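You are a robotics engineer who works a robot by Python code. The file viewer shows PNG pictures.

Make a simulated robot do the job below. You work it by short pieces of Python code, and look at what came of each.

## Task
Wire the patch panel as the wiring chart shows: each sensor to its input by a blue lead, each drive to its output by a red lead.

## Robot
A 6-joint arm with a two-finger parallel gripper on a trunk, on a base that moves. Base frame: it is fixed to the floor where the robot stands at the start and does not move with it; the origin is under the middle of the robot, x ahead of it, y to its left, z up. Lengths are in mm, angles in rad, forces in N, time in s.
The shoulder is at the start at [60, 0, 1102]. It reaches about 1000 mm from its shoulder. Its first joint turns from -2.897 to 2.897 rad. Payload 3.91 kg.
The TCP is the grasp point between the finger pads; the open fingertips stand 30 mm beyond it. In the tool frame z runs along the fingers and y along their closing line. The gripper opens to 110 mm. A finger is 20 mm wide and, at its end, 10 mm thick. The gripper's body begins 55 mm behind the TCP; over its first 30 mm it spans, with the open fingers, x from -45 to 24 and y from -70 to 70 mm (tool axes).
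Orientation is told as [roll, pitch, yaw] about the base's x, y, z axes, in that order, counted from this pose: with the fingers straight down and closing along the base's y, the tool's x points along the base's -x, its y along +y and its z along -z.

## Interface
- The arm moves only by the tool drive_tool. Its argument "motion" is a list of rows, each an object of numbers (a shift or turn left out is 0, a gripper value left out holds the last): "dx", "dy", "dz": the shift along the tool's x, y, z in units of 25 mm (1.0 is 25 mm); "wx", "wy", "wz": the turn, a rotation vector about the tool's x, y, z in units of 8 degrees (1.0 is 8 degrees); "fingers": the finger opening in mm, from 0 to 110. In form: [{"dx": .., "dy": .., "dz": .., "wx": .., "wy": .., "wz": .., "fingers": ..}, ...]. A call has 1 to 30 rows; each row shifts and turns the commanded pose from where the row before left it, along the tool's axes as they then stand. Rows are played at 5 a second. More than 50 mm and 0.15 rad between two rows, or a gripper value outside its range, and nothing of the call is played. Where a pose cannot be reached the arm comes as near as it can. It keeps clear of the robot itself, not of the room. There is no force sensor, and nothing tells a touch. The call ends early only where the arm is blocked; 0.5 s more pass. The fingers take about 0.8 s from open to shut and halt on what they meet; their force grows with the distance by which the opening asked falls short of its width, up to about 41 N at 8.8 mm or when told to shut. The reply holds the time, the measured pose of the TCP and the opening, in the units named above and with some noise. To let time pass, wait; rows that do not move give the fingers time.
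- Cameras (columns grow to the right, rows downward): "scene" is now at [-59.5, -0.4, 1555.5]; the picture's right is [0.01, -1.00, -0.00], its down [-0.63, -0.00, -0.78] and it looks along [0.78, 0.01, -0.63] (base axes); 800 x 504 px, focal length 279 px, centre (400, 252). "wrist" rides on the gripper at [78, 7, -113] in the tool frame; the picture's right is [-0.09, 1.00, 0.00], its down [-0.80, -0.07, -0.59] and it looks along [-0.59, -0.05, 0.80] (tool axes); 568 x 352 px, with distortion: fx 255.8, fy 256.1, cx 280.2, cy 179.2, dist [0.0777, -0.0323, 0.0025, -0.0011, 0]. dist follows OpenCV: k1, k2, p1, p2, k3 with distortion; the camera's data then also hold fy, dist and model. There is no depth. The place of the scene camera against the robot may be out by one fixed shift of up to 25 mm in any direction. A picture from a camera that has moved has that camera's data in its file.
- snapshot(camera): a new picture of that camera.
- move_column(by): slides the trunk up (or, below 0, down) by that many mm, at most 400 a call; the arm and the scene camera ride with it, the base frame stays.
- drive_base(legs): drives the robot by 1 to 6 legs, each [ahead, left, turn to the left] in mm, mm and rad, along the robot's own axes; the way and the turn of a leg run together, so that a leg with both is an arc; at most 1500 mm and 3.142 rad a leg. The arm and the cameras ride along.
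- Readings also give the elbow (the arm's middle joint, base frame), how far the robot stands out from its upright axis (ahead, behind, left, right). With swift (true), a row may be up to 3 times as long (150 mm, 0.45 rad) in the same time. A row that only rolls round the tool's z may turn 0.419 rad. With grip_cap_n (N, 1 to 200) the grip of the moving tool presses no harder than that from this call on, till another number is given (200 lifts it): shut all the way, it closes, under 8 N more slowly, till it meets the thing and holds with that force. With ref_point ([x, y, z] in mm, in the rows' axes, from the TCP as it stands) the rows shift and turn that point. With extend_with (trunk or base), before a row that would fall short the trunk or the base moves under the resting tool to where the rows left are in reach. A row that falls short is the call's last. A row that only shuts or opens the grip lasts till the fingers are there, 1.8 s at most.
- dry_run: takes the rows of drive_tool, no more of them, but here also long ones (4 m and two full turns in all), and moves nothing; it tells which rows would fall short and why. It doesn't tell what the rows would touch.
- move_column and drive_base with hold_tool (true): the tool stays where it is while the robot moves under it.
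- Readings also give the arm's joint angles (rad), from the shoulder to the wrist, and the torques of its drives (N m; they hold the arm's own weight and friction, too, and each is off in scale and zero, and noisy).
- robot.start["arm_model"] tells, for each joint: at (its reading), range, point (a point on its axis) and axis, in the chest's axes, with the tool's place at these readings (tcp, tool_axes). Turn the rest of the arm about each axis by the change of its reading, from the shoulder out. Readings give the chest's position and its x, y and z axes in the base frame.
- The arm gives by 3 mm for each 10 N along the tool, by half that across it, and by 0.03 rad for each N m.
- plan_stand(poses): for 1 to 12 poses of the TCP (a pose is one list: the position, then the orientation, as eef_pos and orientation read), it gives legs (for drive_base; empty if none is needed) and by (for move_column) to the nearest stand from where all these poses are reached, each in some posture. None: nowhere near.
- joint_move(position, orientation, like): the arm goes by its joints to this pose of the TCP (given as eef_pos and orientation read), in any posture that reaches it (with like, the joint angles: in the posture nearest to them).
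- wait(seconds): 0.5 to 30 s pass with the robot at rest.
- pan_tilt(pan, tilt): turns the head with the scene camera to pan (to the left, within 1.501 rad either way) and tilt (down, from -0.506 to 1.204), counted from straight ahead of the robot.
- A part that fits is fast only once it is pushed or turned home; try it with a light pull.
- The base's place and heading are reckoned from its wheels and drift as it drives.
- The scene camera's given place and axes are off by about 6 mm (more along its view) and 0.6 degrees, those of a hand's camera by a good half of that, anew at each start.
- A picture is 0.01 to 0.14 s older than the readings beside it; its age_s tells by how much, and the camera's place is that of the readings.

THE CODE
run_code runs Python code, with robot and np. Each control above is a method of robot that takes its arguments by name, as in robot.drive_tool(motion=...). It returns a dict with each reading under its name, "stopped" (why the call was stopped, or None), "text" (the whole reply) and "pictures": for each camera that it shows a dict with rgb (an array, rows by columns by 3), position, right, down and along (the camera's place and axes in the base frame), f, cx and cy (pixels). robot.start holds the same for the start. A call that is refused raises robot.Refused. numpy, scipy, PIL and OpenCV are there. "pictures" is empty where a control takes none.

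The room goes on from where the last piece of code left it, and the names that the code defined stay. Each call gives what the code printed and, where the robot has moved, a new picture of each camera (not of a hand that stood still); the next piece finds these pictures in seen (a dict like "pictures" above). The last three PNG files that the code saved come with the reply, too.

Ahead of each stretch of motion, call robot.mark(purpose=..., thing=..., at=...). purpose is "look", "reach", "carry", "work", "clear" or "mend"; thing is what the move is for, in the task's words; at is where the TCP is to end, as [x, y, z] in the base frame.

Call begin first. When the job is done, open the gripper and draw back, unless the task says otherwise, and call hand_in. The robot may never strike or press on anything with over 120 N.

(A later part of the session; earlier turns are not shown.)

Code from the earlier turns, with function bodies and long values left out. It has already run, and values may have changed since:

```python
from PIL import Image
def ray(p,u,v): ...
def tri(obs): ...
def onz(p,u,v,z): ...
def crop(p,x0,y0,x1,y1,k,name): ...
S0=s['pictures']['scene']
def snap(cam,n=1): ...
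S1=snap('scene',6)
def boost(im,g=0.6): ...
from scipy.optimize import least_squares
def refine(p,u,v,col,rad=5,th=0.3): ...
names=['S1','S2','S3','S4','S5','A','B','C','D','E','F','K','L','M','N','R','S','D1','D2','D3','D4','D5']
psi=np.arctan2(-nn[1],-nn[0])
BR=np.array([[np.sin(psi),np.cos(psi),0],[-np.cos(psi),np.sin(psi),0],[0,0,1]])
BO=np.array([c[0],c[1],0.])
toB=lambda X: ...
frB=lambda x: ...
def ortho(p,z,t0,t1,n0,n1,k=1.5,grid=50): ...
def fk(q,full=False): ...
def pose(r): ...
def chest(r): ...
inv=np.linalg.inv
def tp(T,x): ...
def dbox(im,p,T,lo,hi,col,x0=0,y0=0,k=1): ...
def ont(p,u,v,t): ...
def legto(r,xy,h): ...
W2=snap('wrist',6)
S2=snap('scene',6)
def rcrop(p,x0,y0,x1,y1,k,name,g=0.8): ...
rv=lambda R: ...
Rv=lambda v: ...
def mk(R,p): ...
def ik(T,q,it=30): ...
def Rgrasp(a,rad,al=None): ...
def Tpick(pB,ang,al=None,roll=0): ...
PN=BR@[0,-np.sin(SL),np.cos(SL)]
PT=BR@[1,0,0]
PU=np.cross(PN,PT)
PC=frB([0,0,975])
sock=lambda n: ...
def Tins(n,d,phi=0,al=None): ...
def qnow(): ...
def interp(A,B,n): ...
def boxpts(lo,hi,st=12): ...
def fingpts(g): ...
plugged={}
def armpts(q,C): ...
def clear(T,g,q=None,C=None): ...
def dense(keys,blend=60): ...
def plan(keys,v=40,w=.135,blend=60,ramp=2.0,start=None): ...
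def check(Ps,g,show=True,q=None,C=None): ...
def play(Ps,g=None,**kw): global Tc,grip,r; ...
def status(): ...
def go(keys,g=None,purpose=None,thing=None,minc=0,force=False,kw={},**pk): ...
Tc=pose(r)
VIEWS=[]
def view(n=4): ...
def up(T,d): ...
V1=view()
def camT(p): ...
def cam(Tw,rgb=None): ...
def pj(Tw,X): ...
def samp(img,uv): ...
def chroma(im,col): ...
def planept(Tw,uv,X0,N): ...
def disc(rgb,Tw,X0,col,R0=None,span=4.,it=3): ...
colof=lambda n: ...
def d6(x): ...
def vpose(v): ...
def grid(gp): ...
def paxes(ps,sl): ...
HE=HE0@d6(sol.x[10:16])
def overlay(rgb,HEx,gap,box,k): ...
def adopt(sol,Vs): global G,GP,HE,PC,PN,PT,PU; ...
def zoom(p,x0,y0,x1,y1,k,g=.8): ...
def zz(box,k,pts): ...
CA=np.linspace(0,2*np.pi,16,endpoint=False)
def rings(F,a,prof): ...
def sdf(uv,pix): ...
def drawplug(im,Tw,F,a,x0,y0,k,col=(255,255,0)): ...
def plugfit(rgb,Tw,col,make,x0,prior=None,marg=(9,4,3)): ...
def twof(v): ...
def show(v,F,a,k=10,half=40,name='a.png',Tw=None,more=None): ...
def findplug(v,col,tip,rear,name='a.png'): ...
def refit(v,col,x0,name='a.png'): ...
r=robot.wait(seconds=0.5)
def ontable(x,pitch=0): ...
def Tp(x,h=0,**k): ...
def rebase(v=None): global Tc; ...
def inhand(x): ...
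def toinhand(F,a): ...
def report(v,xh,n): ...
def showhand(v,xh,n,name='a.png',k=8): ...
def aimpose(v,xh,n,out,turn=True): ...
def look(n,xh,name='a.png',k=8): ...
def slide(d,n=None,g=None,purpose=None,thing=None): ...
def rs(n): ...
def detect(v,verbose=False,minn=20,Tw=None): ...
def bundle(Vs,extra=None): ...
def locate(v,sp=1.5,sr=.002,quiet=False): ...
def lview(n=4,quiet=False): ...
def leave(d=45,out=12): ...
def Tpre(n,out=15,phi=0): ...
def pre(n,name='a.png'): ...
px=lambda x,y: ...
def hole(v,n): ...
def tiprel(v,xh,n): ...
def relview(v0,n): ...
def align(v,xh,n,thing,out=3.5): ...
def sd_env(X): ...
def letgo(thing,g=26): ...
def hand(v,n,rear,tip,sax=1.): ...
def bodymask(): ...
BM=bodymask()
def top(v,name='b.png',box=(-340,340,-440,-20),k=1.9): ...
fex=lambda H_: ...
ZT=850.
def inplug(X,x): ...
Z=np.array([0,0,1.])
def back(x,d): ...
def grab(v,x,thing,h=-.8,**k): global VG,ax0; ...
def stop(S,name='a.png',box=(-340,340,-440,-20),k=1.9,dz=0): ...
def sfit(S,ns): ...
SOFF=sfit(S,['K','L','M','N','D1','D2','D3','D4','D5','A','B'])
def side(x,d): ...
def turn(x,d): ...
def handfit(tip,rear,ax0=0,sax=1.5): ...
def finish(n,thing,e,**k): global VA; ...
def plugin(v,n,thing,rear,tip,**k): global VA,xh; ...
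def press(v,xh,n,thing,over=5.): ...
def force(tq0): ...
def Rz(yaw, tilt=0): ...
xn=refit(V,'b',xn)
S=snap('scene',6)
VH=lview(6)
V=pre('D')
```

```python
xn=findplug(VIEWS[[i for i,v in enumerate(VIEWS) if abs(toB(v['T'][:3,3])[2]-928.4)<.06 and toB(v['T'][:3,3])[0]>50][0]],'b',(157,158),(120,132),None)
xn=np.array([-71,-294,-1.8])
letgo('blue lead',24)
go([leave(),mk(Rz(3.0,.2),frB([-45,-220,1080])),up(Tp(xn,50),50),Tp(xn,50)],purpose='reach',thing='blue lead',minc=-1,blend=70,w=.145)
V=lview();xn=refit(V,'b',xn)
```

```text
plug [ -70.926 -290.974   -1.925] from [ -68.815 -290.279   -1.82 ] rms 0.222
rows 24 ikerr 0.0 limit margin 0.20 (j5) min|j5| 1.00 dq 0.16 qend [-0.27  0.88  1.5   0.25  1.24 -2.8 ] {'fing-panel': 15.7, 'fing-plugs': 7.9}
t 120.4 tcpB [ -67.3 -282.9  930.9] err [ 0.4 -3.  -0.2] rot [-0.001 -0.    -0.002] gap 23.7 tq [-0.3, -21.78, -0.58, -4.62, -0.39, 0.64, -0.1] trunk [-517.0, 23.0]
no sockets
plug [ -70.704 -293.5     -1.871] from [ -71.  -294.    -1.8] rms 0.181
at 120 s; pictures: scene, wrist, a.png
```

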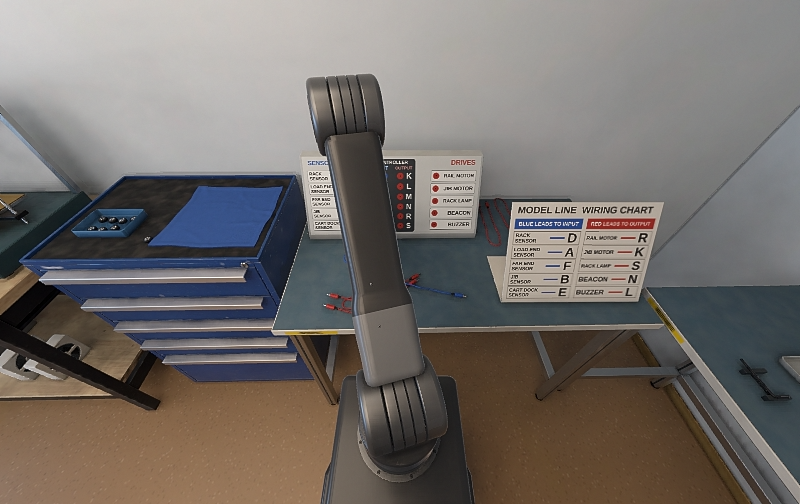

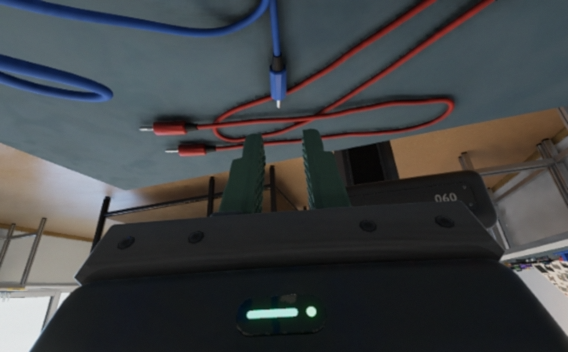

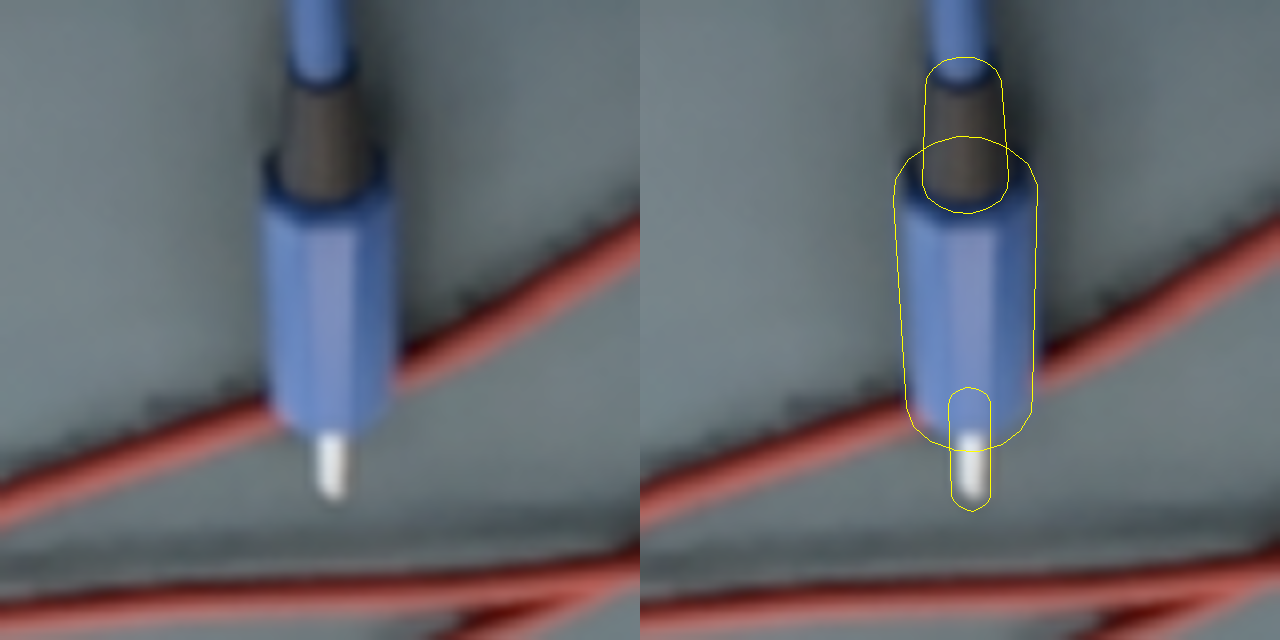

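```python
grab(V,xn,'blue lead')
go([(up(Tc,110),50),mk(Rz(2.7,.15),frB([-45,-190,1075])),Tpre('B',55),Tpre('B')],purpose='carry',thing='blue lead',v=28,w=.14,blend=50,minc=-2)
V=pre('B')
```

```text
rows 5 ikerr 0.0 limit margin 0.20 (j5) min|j5| 1.14 dq 0.03 qend [-0.26  0.98  1.49  0.29  1.14 -2.79] {'fing-table': -0.7}
t 121.7 tcpB [ -68.8 -278.6  881.2] err [-2.3  1.1  0.9] rot [-0.003 -0.005 -0.   ] gap 23.6 tq [0.3, -22.04, -0.58, -4.04, -0.23, 0.05, -0.13] trunk [-517.0, 23.0]
t 122.4 tcpB [ -69.3 -278.6  881.3] err [-2.9  1.   1. ] rot [-0.001  0.004 -0.002] gap 9.6 tq [0.65, -21.63, -0.48, -2.9, -0.25, 0.54, -0.16] trunk [-517.0, 23.0]
no sockets
from table [ 0.522 -1.044  2.135  0.004 -0.003]
rows 27 ikerr 0.0 limit margin 0.22 (j5) min|j5| 1.02 dq 0.16 qend [-0.19  0.88  0.92 -0.01  1.25  0.16] {'fing-table': 10.0}
t 128.4 tcpB [ -19.5  -20.1 1073.9] err [ 2.3  0.9 -4. ] rot [-0.003  0.005  0.003] gap 9.6 tq [0.5, -25.59, -0.66, -9.07, -0.81, 0.11, -0.18] trunk [-517.0, 23.0]
locate {'S1': 28, 'S2': 48, 'S3': 31, 'S4': 34, 'S5': 33, 'B': 28, 'D': 30, 'L': 48, 'M': 48, 'N': 48, 'R': 48, 'S': 48, 'D1': 48, 'D2': 48, 'D3': 48, 'D4': 48, 'D5': 45} shift [-0.32  0.9   0.93] [ 0.    -0.     0.001] res 0.60
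at 128 s; pictures: scene, wrist, a.png
```

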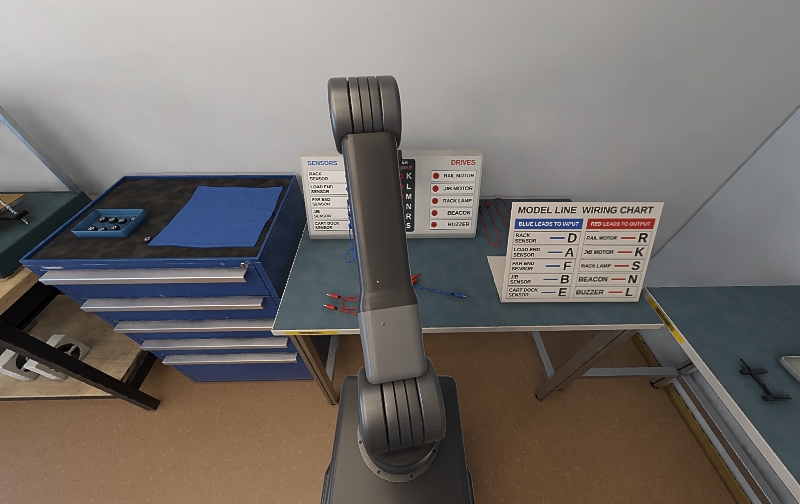

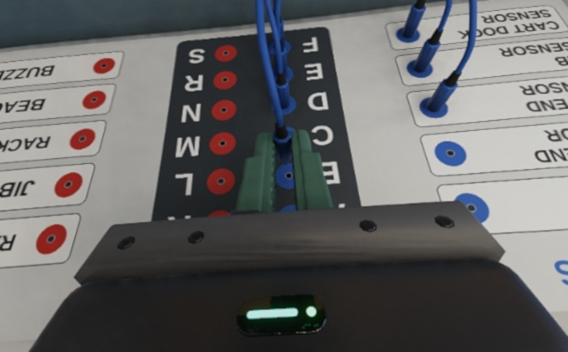

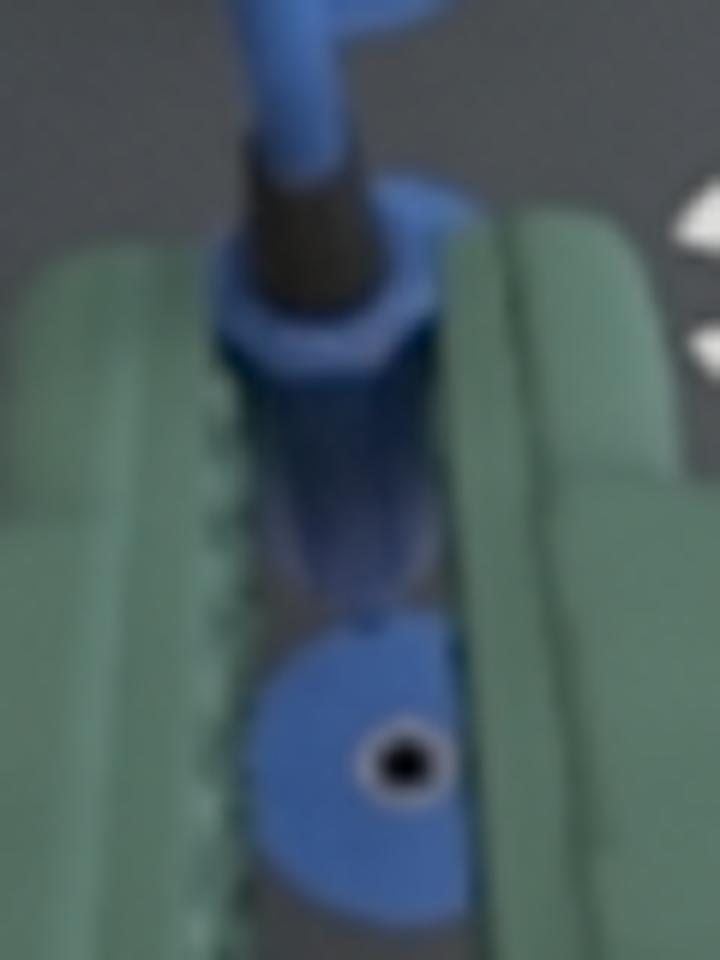

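```python
ok=plugin(V,'B','blue lead',(324,317),(366,639))
v=V1;im=boost(v['rgb'],.7).copy();im[BM]=0
Image.fromarray(ortho(cam(twof(v),im),ZT+5,300,820,-220,220,2.2)).save('c.png')
```

```text
in hand [-0.7   -0.415 -0.372 -0.028 -0.003] [ 0.   0.1  0.   0.1 -0.8 -0.4]
hole [288.327 175.246] model [288.379 175.209] contrast 75
tip rel. socket (t,u,out) [ 1.52 -3.15 13.68] axis [ 0.004 -0.033 -0.999]
rows 3 ikerr 0.0 limit margin 0.76 (j4) min|j5| 1.21 dq 0.02 qend [-0.18  0.9   0.91 -0.01  1.21  0.16] {'fing-panel': 22.9}
t 130.0 tcpB [ -20.9  -12.3 1073.2] err [ 0.9 -1.1  0.3] rot [0.004 0.    0.001] gap 9.6 tq [0.59, -26.18, -0.81, -8.48, -0.8, 0.0, -0.16] trunk [-517.0, 23.0]
aligned [0.52 0.41 5.32] (['S1', 'S2', 'S3', 'S4', 'S5', 'D', 'L', 'M', 'N', 'R', 'S', 'D1', 'D2', 'D3', 'D4', 'D5'], 0.36)
pressed [  0.05  -0.02 -15.05] (['S1', 'S2', 'S3', 'C', 'D', 'K', 'L', 'M', 'N', 'D1'], 0.46) N 12.6
pulled 7.9 [  0.14   0.07 -14.89] N -5.1 (['S1', 'S2', 'S3', 'S4', 'C', 'D', 'K', 'L', 'M', 'N', 'R', 'D1'], 0.66)
HOLDS
at 132 s; pictures: scene, wrist, a.png, b.png, c.png
```

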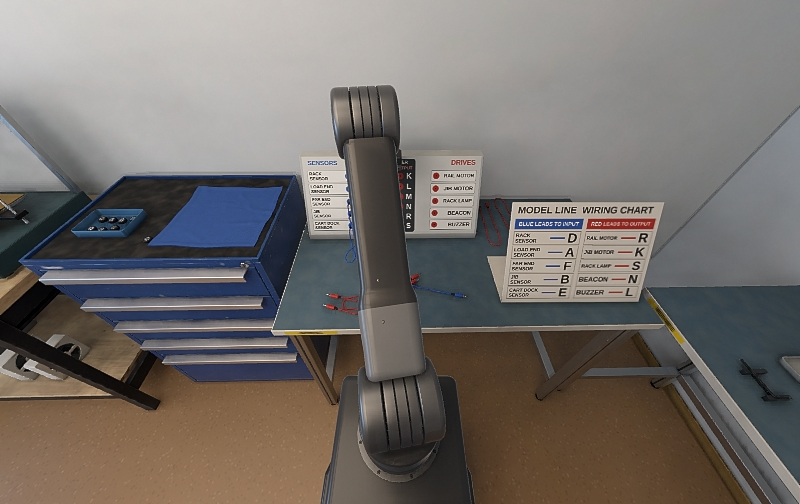

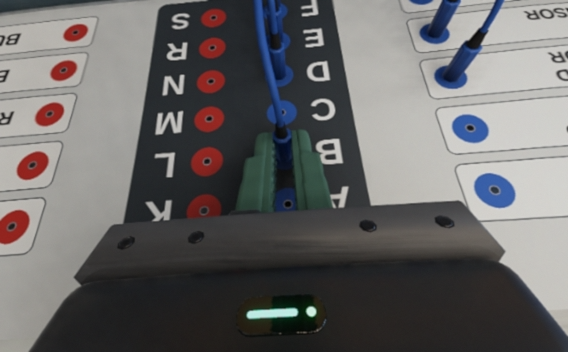

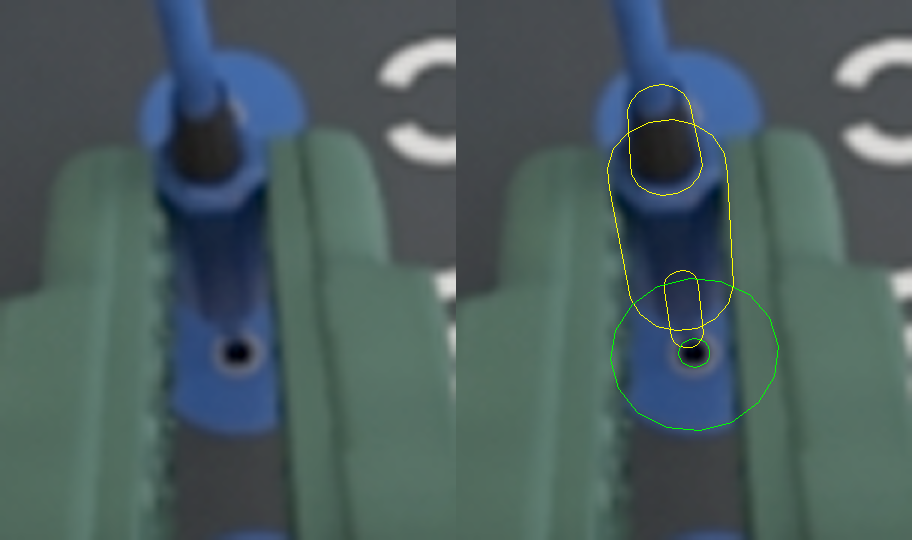

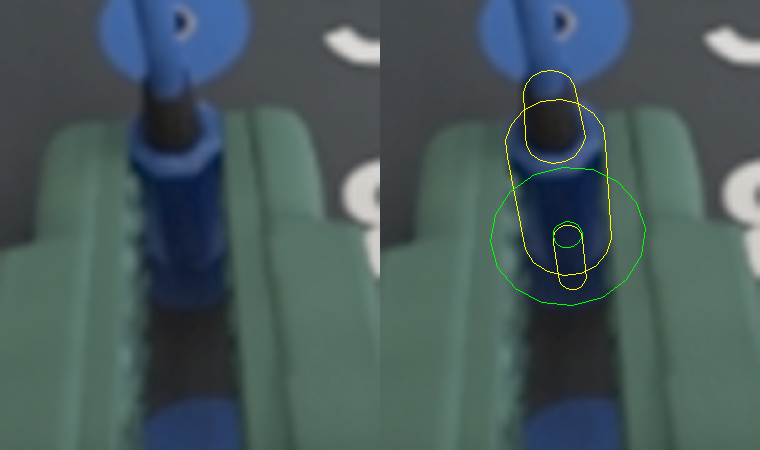

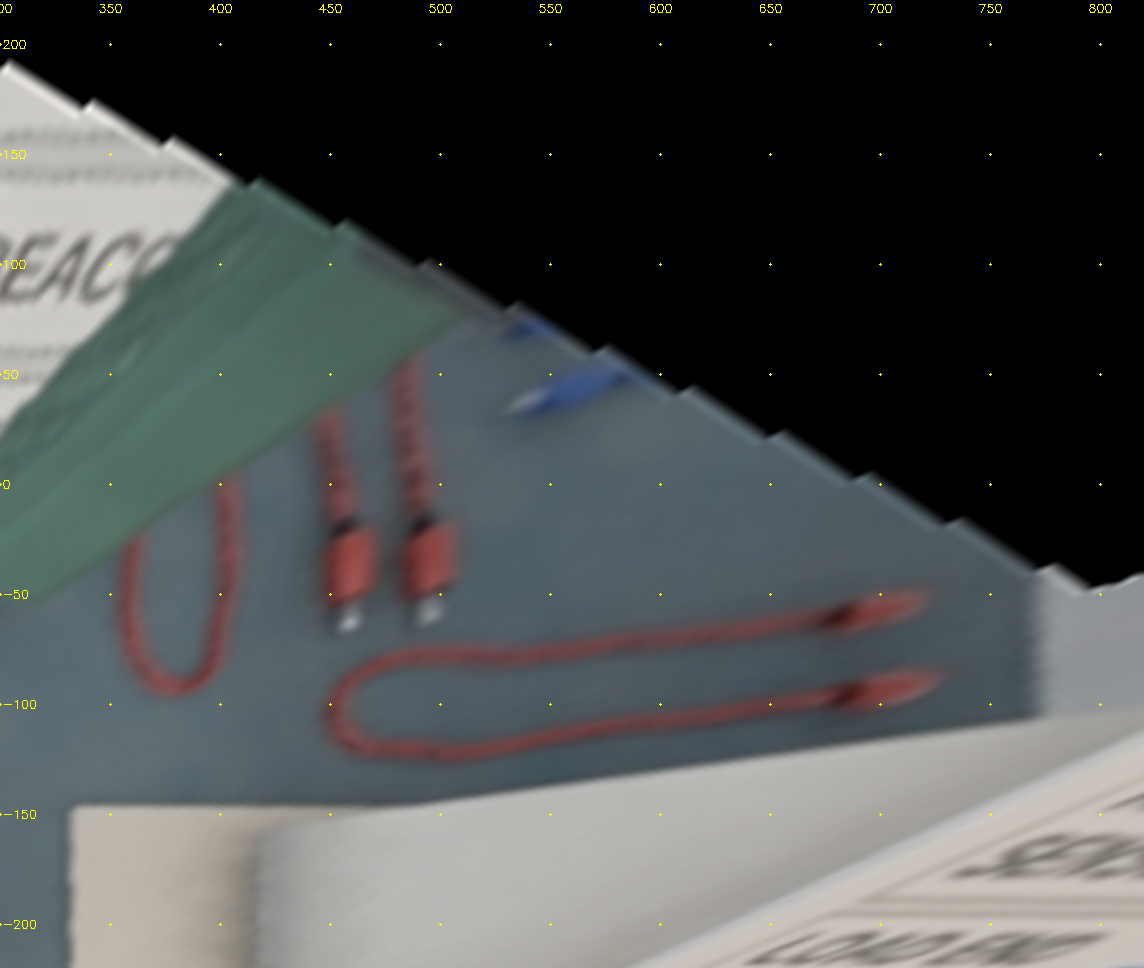

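```python
def inrobot(p,x,y,h):
    R=Rv([0,0,h]);q_=dict(p);q_['position']=R.T@(np.array(p['position'])-[x,y,0])+[0,0,20]
    for k_ in('right','down','along'): q_[k_]=R.T@np.array(p[k_])
    return q_
a=inrobot(S1,405.2,-410.8,-.005);b=inrobot(S2,520,-303.2,.857)
print('trunk corner',tri([(a,461,456),(b,346,376)]))
S2s=dict(S2,position=S2['position']+SOFF);S1s=dict(S1,position=S1['position']+[0,0,20])
print('legs',toB(onz(S2s,542,398,0)),toB(onz(S2s,335,402,0)),toB(onz(S1s,545,422,0)),toB(onz(S1s,339,465,0)),'other bench',toB(onz(S2s,647,288,ZT)),toB(onz(S2s,800,470,ZT)))
print('chart top-left',[ (toB(X).round(0),e) for X,e in [tri([(cam(twof(VH)),197,57),(S2s,511.5,202),(cam(twof(W2)),263.5,198.5)])]])
print('wedge',toB(planept(twof(V1),(568-1025/2.4,230-192/2.4),Z*(ZT+4),Z)),toB(planept(twof(V1),(568-1228/2.4,230-315/2.4),Z*(ZT+4),Z)))
rcrop(V1,0,40,200,260,4.5,'a.png',.7)
vv=[v for v in VIEWS if abs(toB(v['T'][:3,3])[2]-930.9)<.06][0]
rcrop(vv,300,100,568,230,4,'b.png',.5)
```

```text
trunk corner (array([180.088, 132.641, 875.575]), [2.8, 2.8])
legs [ 760.24  -363.199    0.   ] [-306.616 -358.734    0.   ] [ 750.202 -350.612   -0.   ] [-316.143 -362.324    0.   ] other bench [ 807.578 -295.287  850.   ] [ 826.853 -750.944  850.   ]
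chart top-left [(array([ 338., -181., 1105.]), [0.6, 1.0, 1.4])]
wedge [ 422.469 -158.443  854.   ] [ 418.835 -291.428  854.   ]
at 132 s; pictures: a.png, b.png
```

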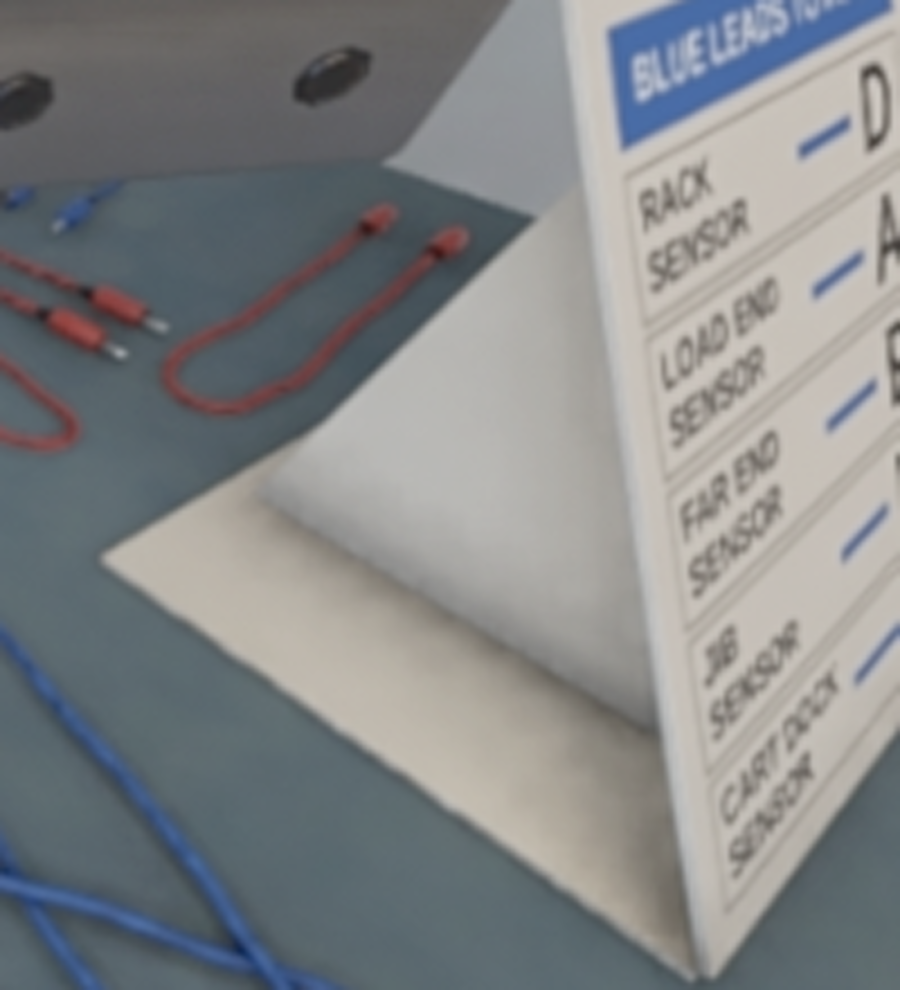

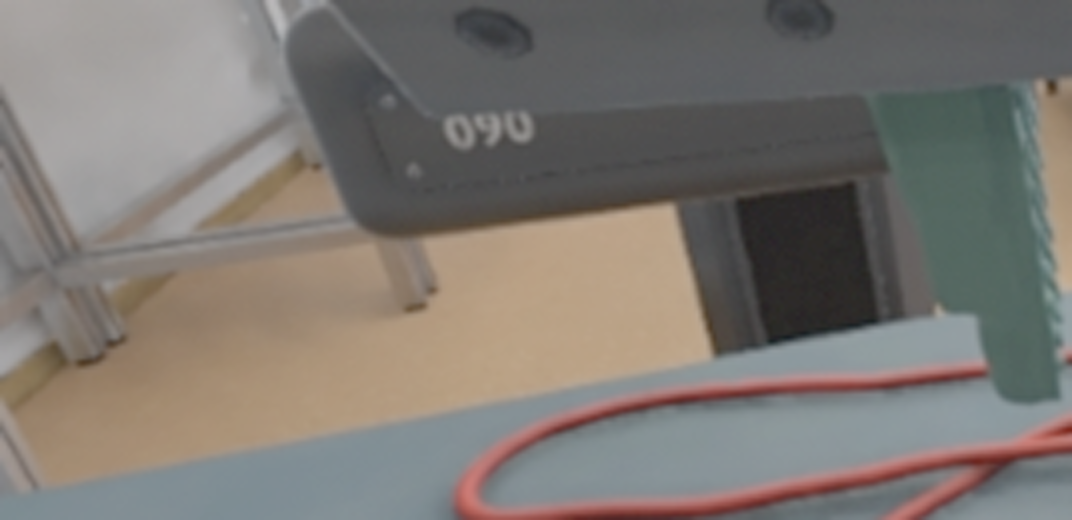

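```python
def sd_env(X):
    B=toB(X);t,n,z=B.T;o={}
    def comb(L):
        L=np.array(L);m=L.max(0);return np.where(m>0,np.sqrt((np.clip(L,0,None)**2).sum(0)),m)
    o['table']=comb([z-ZT,-418-n,-330-t,t-782])
    o['panel']=np.maximum(comb([(X-PC)@PN,np.abs(t-7)-304]),comb([z-(ZT+270),-52-n,np.abs(t-7)-304,n-150]))
    cn=np.array([0,-.873,.488]);dd=(B-[0,-328,ZT])@cn
    o['chart']=np.maximum(comb([dd,np.abs(t-542)-210]),comb([n+146+(z-ZT)*.115,np.abs(t-542)-210,z-1108]))
    o['wall']=198-n
    o['cab']=np.maximum(t+375,z-1000)
    d=np.full(len(X),999.)
    for nm in plugged:
        Y=X-sock(nm);h=np.clip(Y@PN,0,40);d=np.minimum(d,np.linalg.norm(Y-h[:,None]*PN,axis=1)-np.where(h<27,6,3.5))
    o['plugs']=d
    return o
def chestat(t,n,dh=0,z=1102): return mk(Rv([0,0,psi+dh]),frB([t,n,z]))
BK=dict(B5a=[562,43,-2.95],B5b=[553,78,-2.95],R3=[406,150,1.57],R4a=[458,-38,-1.52],R4b=[494,-36,-1.52],R5=[700,-57,.12])
def test(C,T,T0=None):
    T0=mk(Rz(np.pi/2),frB([toB(T[:3,3])[0]-50,-150,1300])) if T0 is None else T0
    q,_=ik(inv(C)@T0,[0,.6,1,0,1.4,0])
    for M in interp(T0,T,12): q,e=ik(inv(C)@M,q)
    return q.round(2),round(e,1),{k_:round(float(v_)) for k_,v_ in clear(T,24,q,C).items() if v_<45 and k_!='fing-table'}
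for st in [(250,-655),(330,-655),(400,-655)]:
    print(st);C=chestat(*st)
    for k_,x in BK.items(): print('  ',k_,*test(C,Tp(x,0)))
    for n,ph in (('S1',0),('S2',0),('A',0),('K',.35),('S',.35),('D1',0),('D5',0)): print('  ',n,*test(C,Tins(n,14.5,ph),Tins('M',120)))
```

```text
(250, -655)
   B5a [ 0.5   1.57  0.06  0.41  1.84 -2.21] 0.0 {'arm-chart': -28, 'arm-wall': 38}
   B5b [ 0.47  1.58  0.03  0.41  1.85 -2.19] 9.6 {'body-wall': 36, 'arm-chart': -30, 'arm-wall': 25}
   R3 [ 0.14  1.19  0.98  0.16  0.46 -0.27] 0.0 {'fing-wall': 39, 'body-panel': 25, 'arm-panel': -33}
   R4a [ 0.2   1.31  0.75 -0.12  1.6   2.92] 0.0 {'arm-panel': 4}
   R4b [ 0.25  1.34  0.68 -0.15  1.63  2.87] 0.0 {'arm-panel': 38, 'arm-chart': 44, 'arm-wall': 40}
   R5 [ 0.5   1.16  1.22 -0.81  0.6   1.6 ] 0.0 {'body-chart': 20, 'arm-chart': -22}
   S1 [-0.67  1.07  0.52 -0.05  1.49  0.67] 0.0 {'fing-panel': 5, 'body-panel': 35}
   S2 [-0.69  1.05  0.67 -0.06  1.36  0.69] 0.0 {'fing-panel': 5, 'fing-plugs': 33, 'body-panel': 18}
   A [-0.52  0.9   0.84 -0.04  1.32  0.53] 0.0 {'fing-panel': 5, 'fing-plugs': 26, 'body-panel': 34}
   K [-0.35  0.8   1.    0.27  1.14  0.41] 0.0 {'fing-panel': 5, 'fing-plugs': 43, 'body-panel': 18}
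   S [-0.39  0.89  1.36  0.37  0.71  0.28] 0.0 {'fing-panel': 5, 'fing-plugs': 26, 'body-panel': 18, 'body-plugs': 23}
   D1 [-0.26  0.78  1.05 -0.02  1.22  0.26] 0.0 {'fing-panel': 5, 'body-panel': 35}
   D5 [-0.3   0.86  1.44 -0.04  0.76  0.31] 0.0 {'fing-panel': 5, 'body-panel': 18}
(330, -655)
   B5a [ 0.4   1.4   0.42  0.43  1.62 -2.21] 0.0 {'arm-chart': 31, 'arm-wall': 38}
   B5b [ 0.38  1.5   0.21  0.44  1.72 -2.13] 0.0 {'body-wall': 36, 'arm-chart': 3, 'arm-wall': 8}
   R3 [ 0.02  1.16  1.06  0.02  0.4  -0.04] 0.0 {'fing-wall': 39, 'body-panel': 25, 'arm-panel': -35}
   R4a [ 0.09  1.26  0.84 -0.07  1.56  3.02] 0.0 {'arm-panel': 8}
   R4b [ 0.14  1.28  0.79 -0.09  1.58  2.98] 0.0 {'arm-panel': 42}
   R5 [ 0.38  1.1   1.38 -0.91  0.59  1.82] 0.0 {'body-chart': 20, 'arm-chart': -29}
   S1 [-0.76  1.28  0.09 -0.06  1.71  0.74] 0.0 {'fing-panel': 5, 'body-panel': 35}
   S2 [-0.77  1.21  0.34 -0.06  1.53  0.77] 0.0 {'fing-panel': 5, 'fing-plugs': 33, 'body-panel': 18}
   A [-0.62  1.    0.65 -0.05  1.42  0.62] 0.0 {'fing-panel': 5, 'fing-plugs': 26, 'body-panel': 34}
   K [-0.47  0.85  0.91  0.24  1.15  0.55] 0.0 {'fing-panel': 5, 'fing-plugs': 43, 'body-panel': 18}
   S [-0.52  0.93  1.27  0.32  0.72  0.46] 0.0 {'fing-panel': 5, 'fing-plugs': 26, 'body-panel': 18, 'body-plugs': 23}
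   D1 [-0.39  0.82  0.98 -0.03  1.26  0.39] 0.0 {'fing-panel': 5, 'body-panel': 35}
   D5 [-0.44  0.89  1.37 -0.05  0.8   0.46] 0.0 {'fing-panel': 5, 'body-panel': 18}
(400, -655)
   B5a [ 0.32  1.32  0.61  0.45  1.5  -2.18] 0.0 {'arm-wall': 40}
   B5b [ 0.29  1.4   0.43  0.46  1.58 -2.11] 0.0 {'body-wall': 36, 'arm-chart': 39, 'arm-wall': 9}
   R3 [-0.09  1.16  1.1  -0.13  0.36  0.2 ] 0.0 {'fing-wall': 39, 'body-panel': 25, 'arm-panel': -32}
   R4a [-0.02  1.24  0.87 -0.02  1.55  3.11] 0.0 {'arm-panel': 11}
   R4b [ 0.04  1.26  0.85 -0.04  1.56  3.07] 0.0 {}
   R5 [ 0.27  1.06  1.49 -0.96  0.6   1.99] 0.0 {'body-chart': 20, 'arm-chart': -32}
   S1 [-0.82  1.38 -0.11 -0.06  1.81  0.8 ] 27.8 {'fing-panel': 5, 'body-panel': 35}
   S2 [-0.84  1.47 -0.21 -0.07  1.82  0.81] 17.0 {'fing-panel': 5, 'fing-plugs': 33, 'body-panel': 18}
   A [-0.7   1.13  0.4  -0.06  1.54  0.69] 0.0 {'fing-panel': 5, 'fing-plugs': 26, 'body-panel': 34}
   K [-0.56  0.92  0.78  0.21  1.19  0.66] 0.0 {'fing-panel': 5, 'fing-plugs': 43, 'body-panel': 18}
   S [-0.62  0.98  1.17  0.27  0.74  0.6 ] 0.0 {'fing-panel': 5, 'fing-plugs': 26, 'body-panel': 18, 'body-plugs': 23}
   D1 [-0.49  0.88  0.88 -0.04  1.3   0.49] 0.0 {'fing-panel': 5, 'body-panel': 35}
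   D5 [-0.55  0.93  1.28 -0.06  0.85  0.57] 0.0 {'fing-panel': 5, 'body-panel': 18}
at 132 s; pictures: none, as the robot has not moved
```

```python
def shiftworld(dx,dy,dh,about):
    global PC,PT,PU,PN,BR,BO,psi
    R=Rv([0,0,dh]);f=lambda X:R@(X-about)+about+[dx,dy,0]
    PC=f(PC);BO=f(BO);PT=R@PT;PU=R@PU;PN=R@PN;BR=R@BR;psi+=dh
def rehome(v,rng=18):
    """after a drive: move the bench frame so that the sockets in view fit the readings"""
    v.pop('Tw',None);Tw=vpose(v)@HE;M={c_:np.where(BM,0,np.clip(chroma(v['rgb'],c_),0,70)) for c_ in 'br'}
    ring=np.cos(CA)[:,None]*PT+np.sin(CA)[:,None]*PU;best=(-1e9,0)
    ns=[n for n in names if ((sock(n)-Tw[:3,3])@Tw[:3,2])>60 and np.all(np.abs(pj(Tw,sock(n))[0]-[284,176])<[275,170])]
    for dt in np.arange(-rng,rng+1,1.5):
        for dn in np.arange(-rng,rng+1,1.5):
            d=BR@[dt,dn,0];sc=sum(samp(M[colof(n)],pj(Tw,sock(n)+d+ring*8.5)).mean()-samp(M[colof(n)],pj(Tw,sock(n)+d+ring*13.5)).mean() for n in ns)
            if sc>best[0]: best=(sc,d)
    shiftworld(*best[1][:2],0,PC);detect(v,Tw=Tw);ns=list(v['obs']);X=np.array([sock(n) for n in ns]);U=np.array([v['obs'][n] for n in ns]);T=vpose(v)
    sg=np.array([[.12 if v['cnt'][n]>42 else .35] for n in ns])
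    def f(e):
        Y=(X-PC)@Rv([0,0,e[2]]).T+PC+[e[0],e[1],0]
        return np.r_[e[:2]/10,e[2]/.01,e[3:6]/.9,e[6:]/.0012,((pj(T@d6(e[3:])@HE,Y)-U)/sg).ravel()]
    so=least_squares(f,np.zeros(9),loss='soft_l1',x_scale='jac');shiftworld(*so.x[:3],PC.copy());v['Tw']=T@d6(so.x[3:])@HE
    print('rehome',ns,'coarse',(best[1]@BR).round(1),'fine',so.x[:3].round(4),'res %.2f'%np.abs(so.fun[9:].reshape(-1,2)*sg).max(),'robot',toB(r['robot x, y, heading'])[:2].round(0),'dh %.3f'%(r['robot x, y, heading'][2]-psi))
def drive(t,n,purpose,thing,dh=0):
    global r
    leg=legto(r,frB([t,n,0]),psi+dh);x,y,h=r['robot x, y, heading']
    at=frB([t,n,0])+Rv([0,0,psi+dh-h])@(np.array(r['eef_pos'])-[x,y,0])
    robot.mark(purpose=purpose,thing=thing,at=[float(a_) for a_ in at]);r=robot.drive_base(legs=[leg]);rebase()
    print('drive',np.round(leg,3),r['stopped'],'robot',toB(r['robot x, y, heading'])[:2].round(0),'tcp',toB(r['eef_pos']).round(0))
letgo('blue lead',26)
go([leave(),mk(Rz(np.pi/2+.3,0),frB([10,-160,1240]))],purpose='clear',thing='blue lead',minc=-1,blend=40)
Vb=lview();top(Vb,'a.png')
drive(380,-657,'reach','blue lead')
V=view();rehome(V)
```

```text
rows 9 ikerr 0.0 limit margin 0.47 (j4) min|j5| 1.22 dq 0.07 qend [-0.16  0.49  1.11  0.    1.54 -0.16] {'fing-panel': 15.7, 'fing-plugs': 9.2}
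t 135.3 tcpB [  10.2 -158.8 1238.8] err [ 0.2  1.2 -1.2] rot [-0.006  0.005 -0.004] gap 25.7 tq [0.23, -17.94, -0.69, -9.53, -0.9, 0.25, -0.09] trunk [-517.0, 23.0]
locate {'S4': 36, 'S5': 36, 'A': 24, 'B': 33, 'C': 37, 'D': 25, 'S': 48, 'D1': 48, 'D2': 48, 'D3': 40, 'D4': 48, 'D5': 36} shift [-0.36  1.3   0.36] [ 0.001 -0.    -0.   ] res 0.34
drive [  87.371 -356.676    0.024] None robot [ 380. -656.] tcp [ 357.  -75. 1239.]
rehome ['S2', 'S3', 'S5', 'A', 'B', 'C', 'D', 'E', 'F', 'K', 'L', 'M', 'N', 'R', 'S', 'D1', 'D2', 'D3', 'D4', 'D5'] coarse [ 6. -3.  0.] fine [-0.134  1.078 -0.001] res 0.35 robot [ 376. -653.] dh -0.001
at 138 s; pictures: scene, wrist, a.png
```

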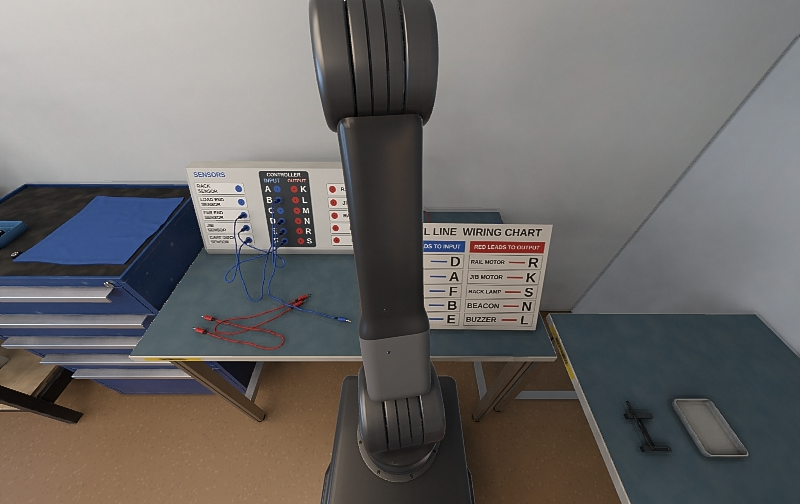

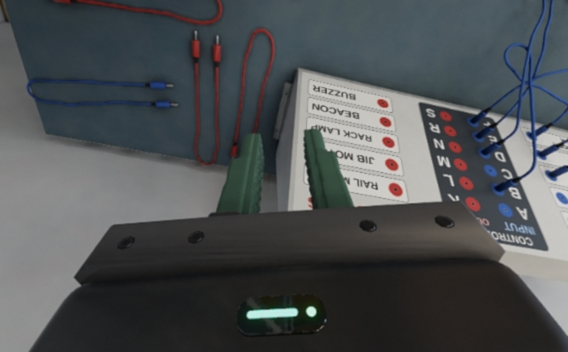

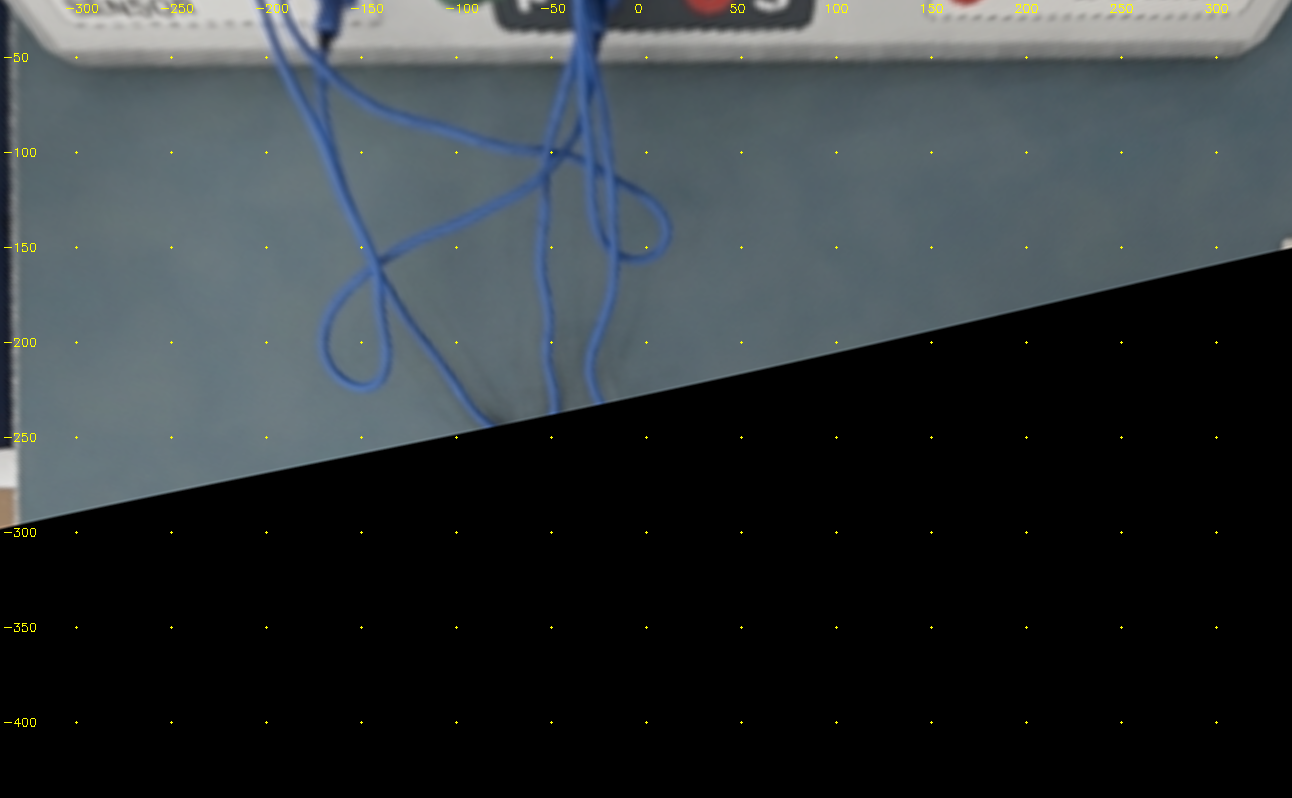

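```python
S=snap('scene',4)
def az(p,u,v):
    o,d=ray(p,u,v);return toB(o)[:2],(d@BR)[:2]/np.linalg.norm(d[:2])
L=[az(S,790,46),az(S,580,296),az(S1,765,6),az(S1,640,225),az(S0,477,5),az(S0,473,35),az(S2,795,114),az(S2,660,266)]
A=np.array([[d[1],-d[0]] for o,d in L]);b=np.array([o@[d[1],-d[0]] for o,d in L]);c_=np.linalg.lstsq(A,b,rcond=None)[0];print('room corner',c_,A@c_-b)
VK=V;top(V,'b.png',box=(280,820,-140,230),k=2.3)
xn=findplug(V,'b',(173,86),(146,85),'a.png')
Hh=Tp(xn,50)
for via in ([mk(Rz(2.6,.2),frB([500,-20,1150]))],[up(Hh,110)]):
    check(plan(via+[Hh,Tp(xn,0)],blend=80),26)
```

```text
room corner [1437.505  218.343] [ -5.555  14.758  16.116  14.402   9.531  10.229 -10.218 -49.044]
plug [558.449  43.362  -2.92 ] from [557.833  44.057  -2.931] rms 0.056
rows 15 ikerr 0.0 limit margin 0.43 (j4) min|j5| 1.33 dq 0.20 qend [ 0.34  1.34  0.55  0.44  1.55 -2.21] {'fing-table': 0.1}
rows 17 ikerr 0.0 limit margin 0.31 (j4) min|j5| 1.41 dq 0.19 qend [ 0.34  1.34  0.55  0.44  1.55 -2.21] {'fing-table': 0.1}
at 138 s; pictures: b.png, a.png
```

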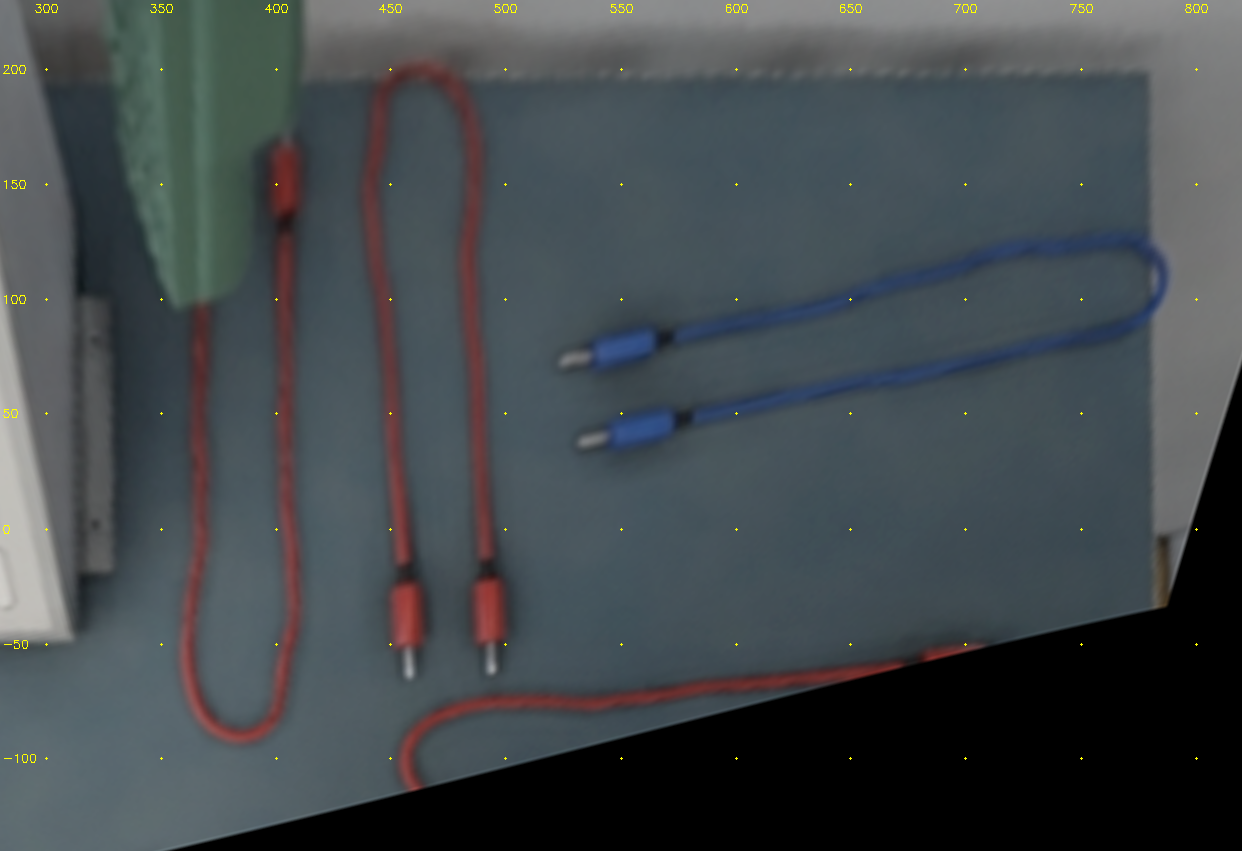

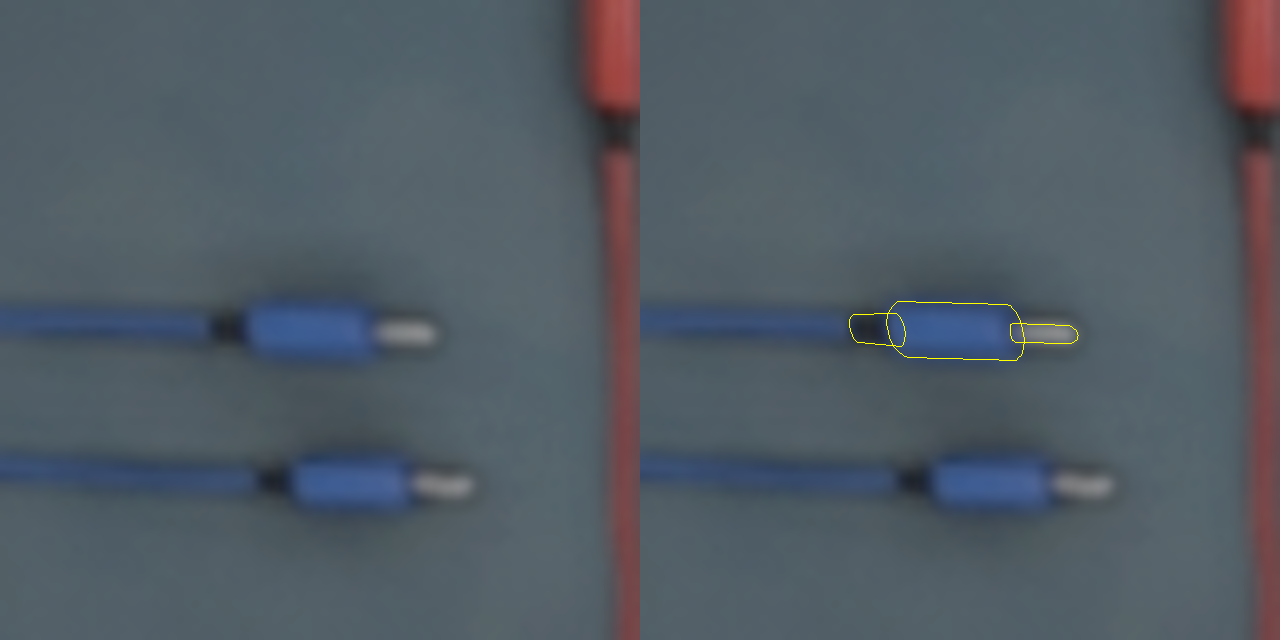

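```python
rebase(V)
go([mk(Rz(2.7,.25),frB([510,-5,1130])),Hh],purpose='reach',thing='blue lead',minc=10,blend=90,v=35)
V=lview();xn=refit(V,'b',xn)
```

```text
rows 15 ikerr 0.0 limit margin 0.40 (j4) min|j5| 1.33 dq 0.19 qend [ 0.34  1.27  0.56  0.44  1.61 -2.18] {}
t 142.0 tcpB [572.4  47.6 932.2] err [-0.2  1.1  1.1] rot [-0.     0.001 -0.002] gap 25.7 tq [0.46, -30.62, -0.56, -8.08, -0.32, 0.4, -0.09] trunk [-517.0, 23.0]
no sockets
plug [558.111  44.831  -2.922] from [558.449  43.362  -2.92 ] rms 0.193
at 142 s; pictures: scene, wrist, a.png
```

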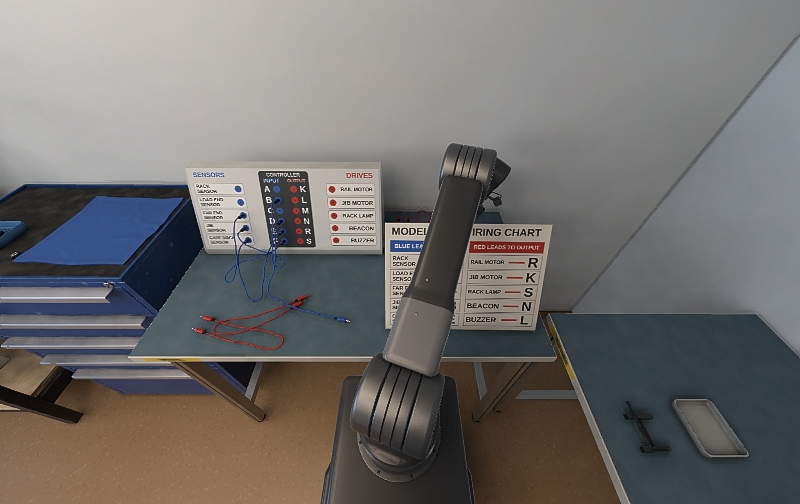

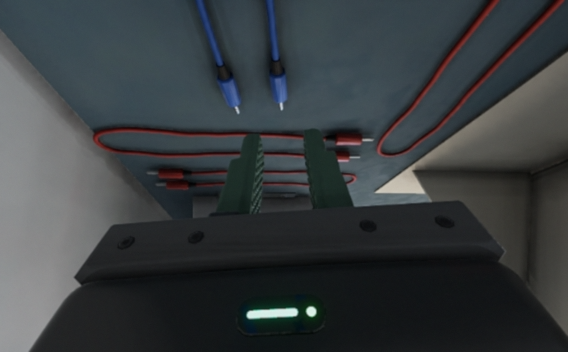

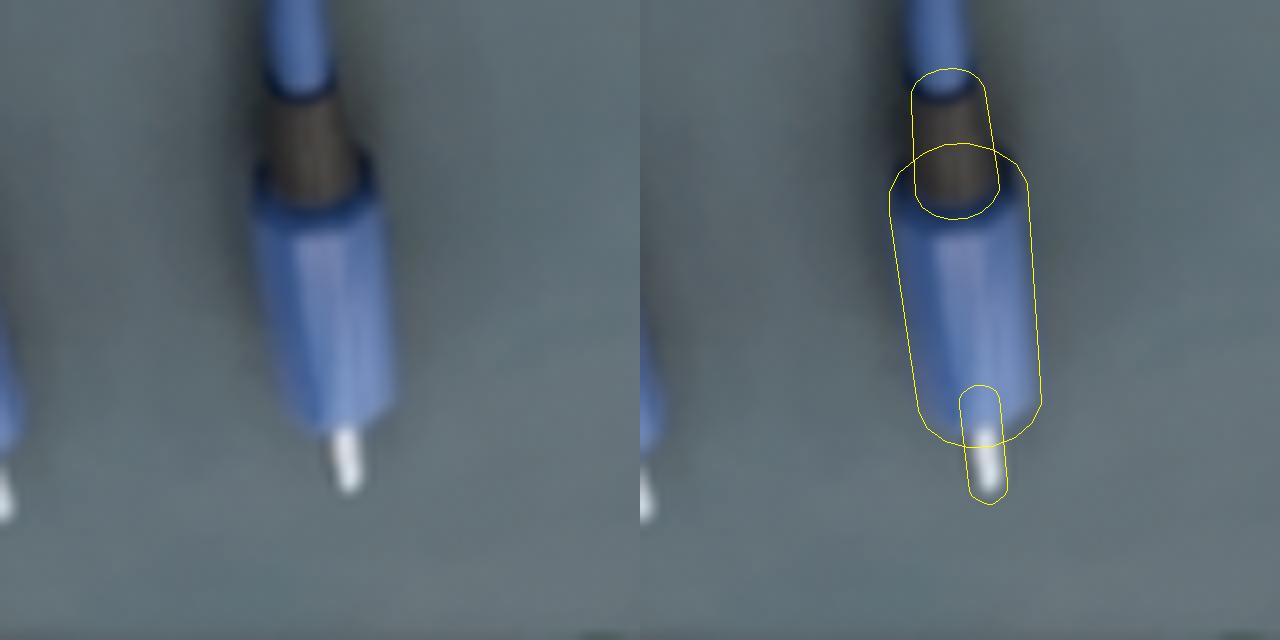

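```python
grab(V,xn,'blue lead')
go([(up(Tc,120),60),mk(Rz(2.3,.6),frB([560,10,1240])),mk(Rz(np.pi/2,.95),frB([500,-25,1490]))],purpose='carry',thing='blue lead',v=30,w=.12,blend=110,minc=-2)
S=snap('scene',6);crop(S,330,20,600,340,3.3,'a.png')
```

```text
rows 5 ikerr 0.0 limit margin 0.40 (j4) min|j5| 1.55 dq 0.02 qend [ 0.34  1.35  0.55  0.44  1.55 -2.21] {'fing-table': -0.7}
t 143.4 tcpB [572.   49.4 879.9] err [-0.2  1.4 -0.4] rot [ 0.001 -0.001  0.005] gap 25.8 tq [0.27, -28.38, -0.81, -7.24, -0.34, 0.47, -0.09] trunk [-517.0, 23.0]
t 144.1 tcpB [572.3  49.6 879.9] err [-0.   1.6 -0.4] rot [ 0.001 -0.001  0.005] gap 9.6 tq [0.25, -28.69, -0.81, -6.51, -0.26, 0.37, -0.14] trunk [-517.0, 23.0]
no sockets
from table [ 0.481  0.17   0.862 -0.003  0.004]
rows 24 ikerr 0.0 limit margin 0.34 (j4) min|j5| 1.01 dq 0.13 qend [ 0.15  0.25  0.94  0.14  1.01 -0.16] {'fing-table': 9.1}
t 150.1 tcpB [ 497.3  -27.7 1489.4] err [-2.7 -2.7 -0.6] rot [-0.    -0.004 -0.006] gap 9.6 tq [0.55, -13.43, -0.66, -10.2, -0.56, -0.86, -0.18] trunk [-517.0, 23.0]
at 150 s; pictures: scene, wrist, a.png
```

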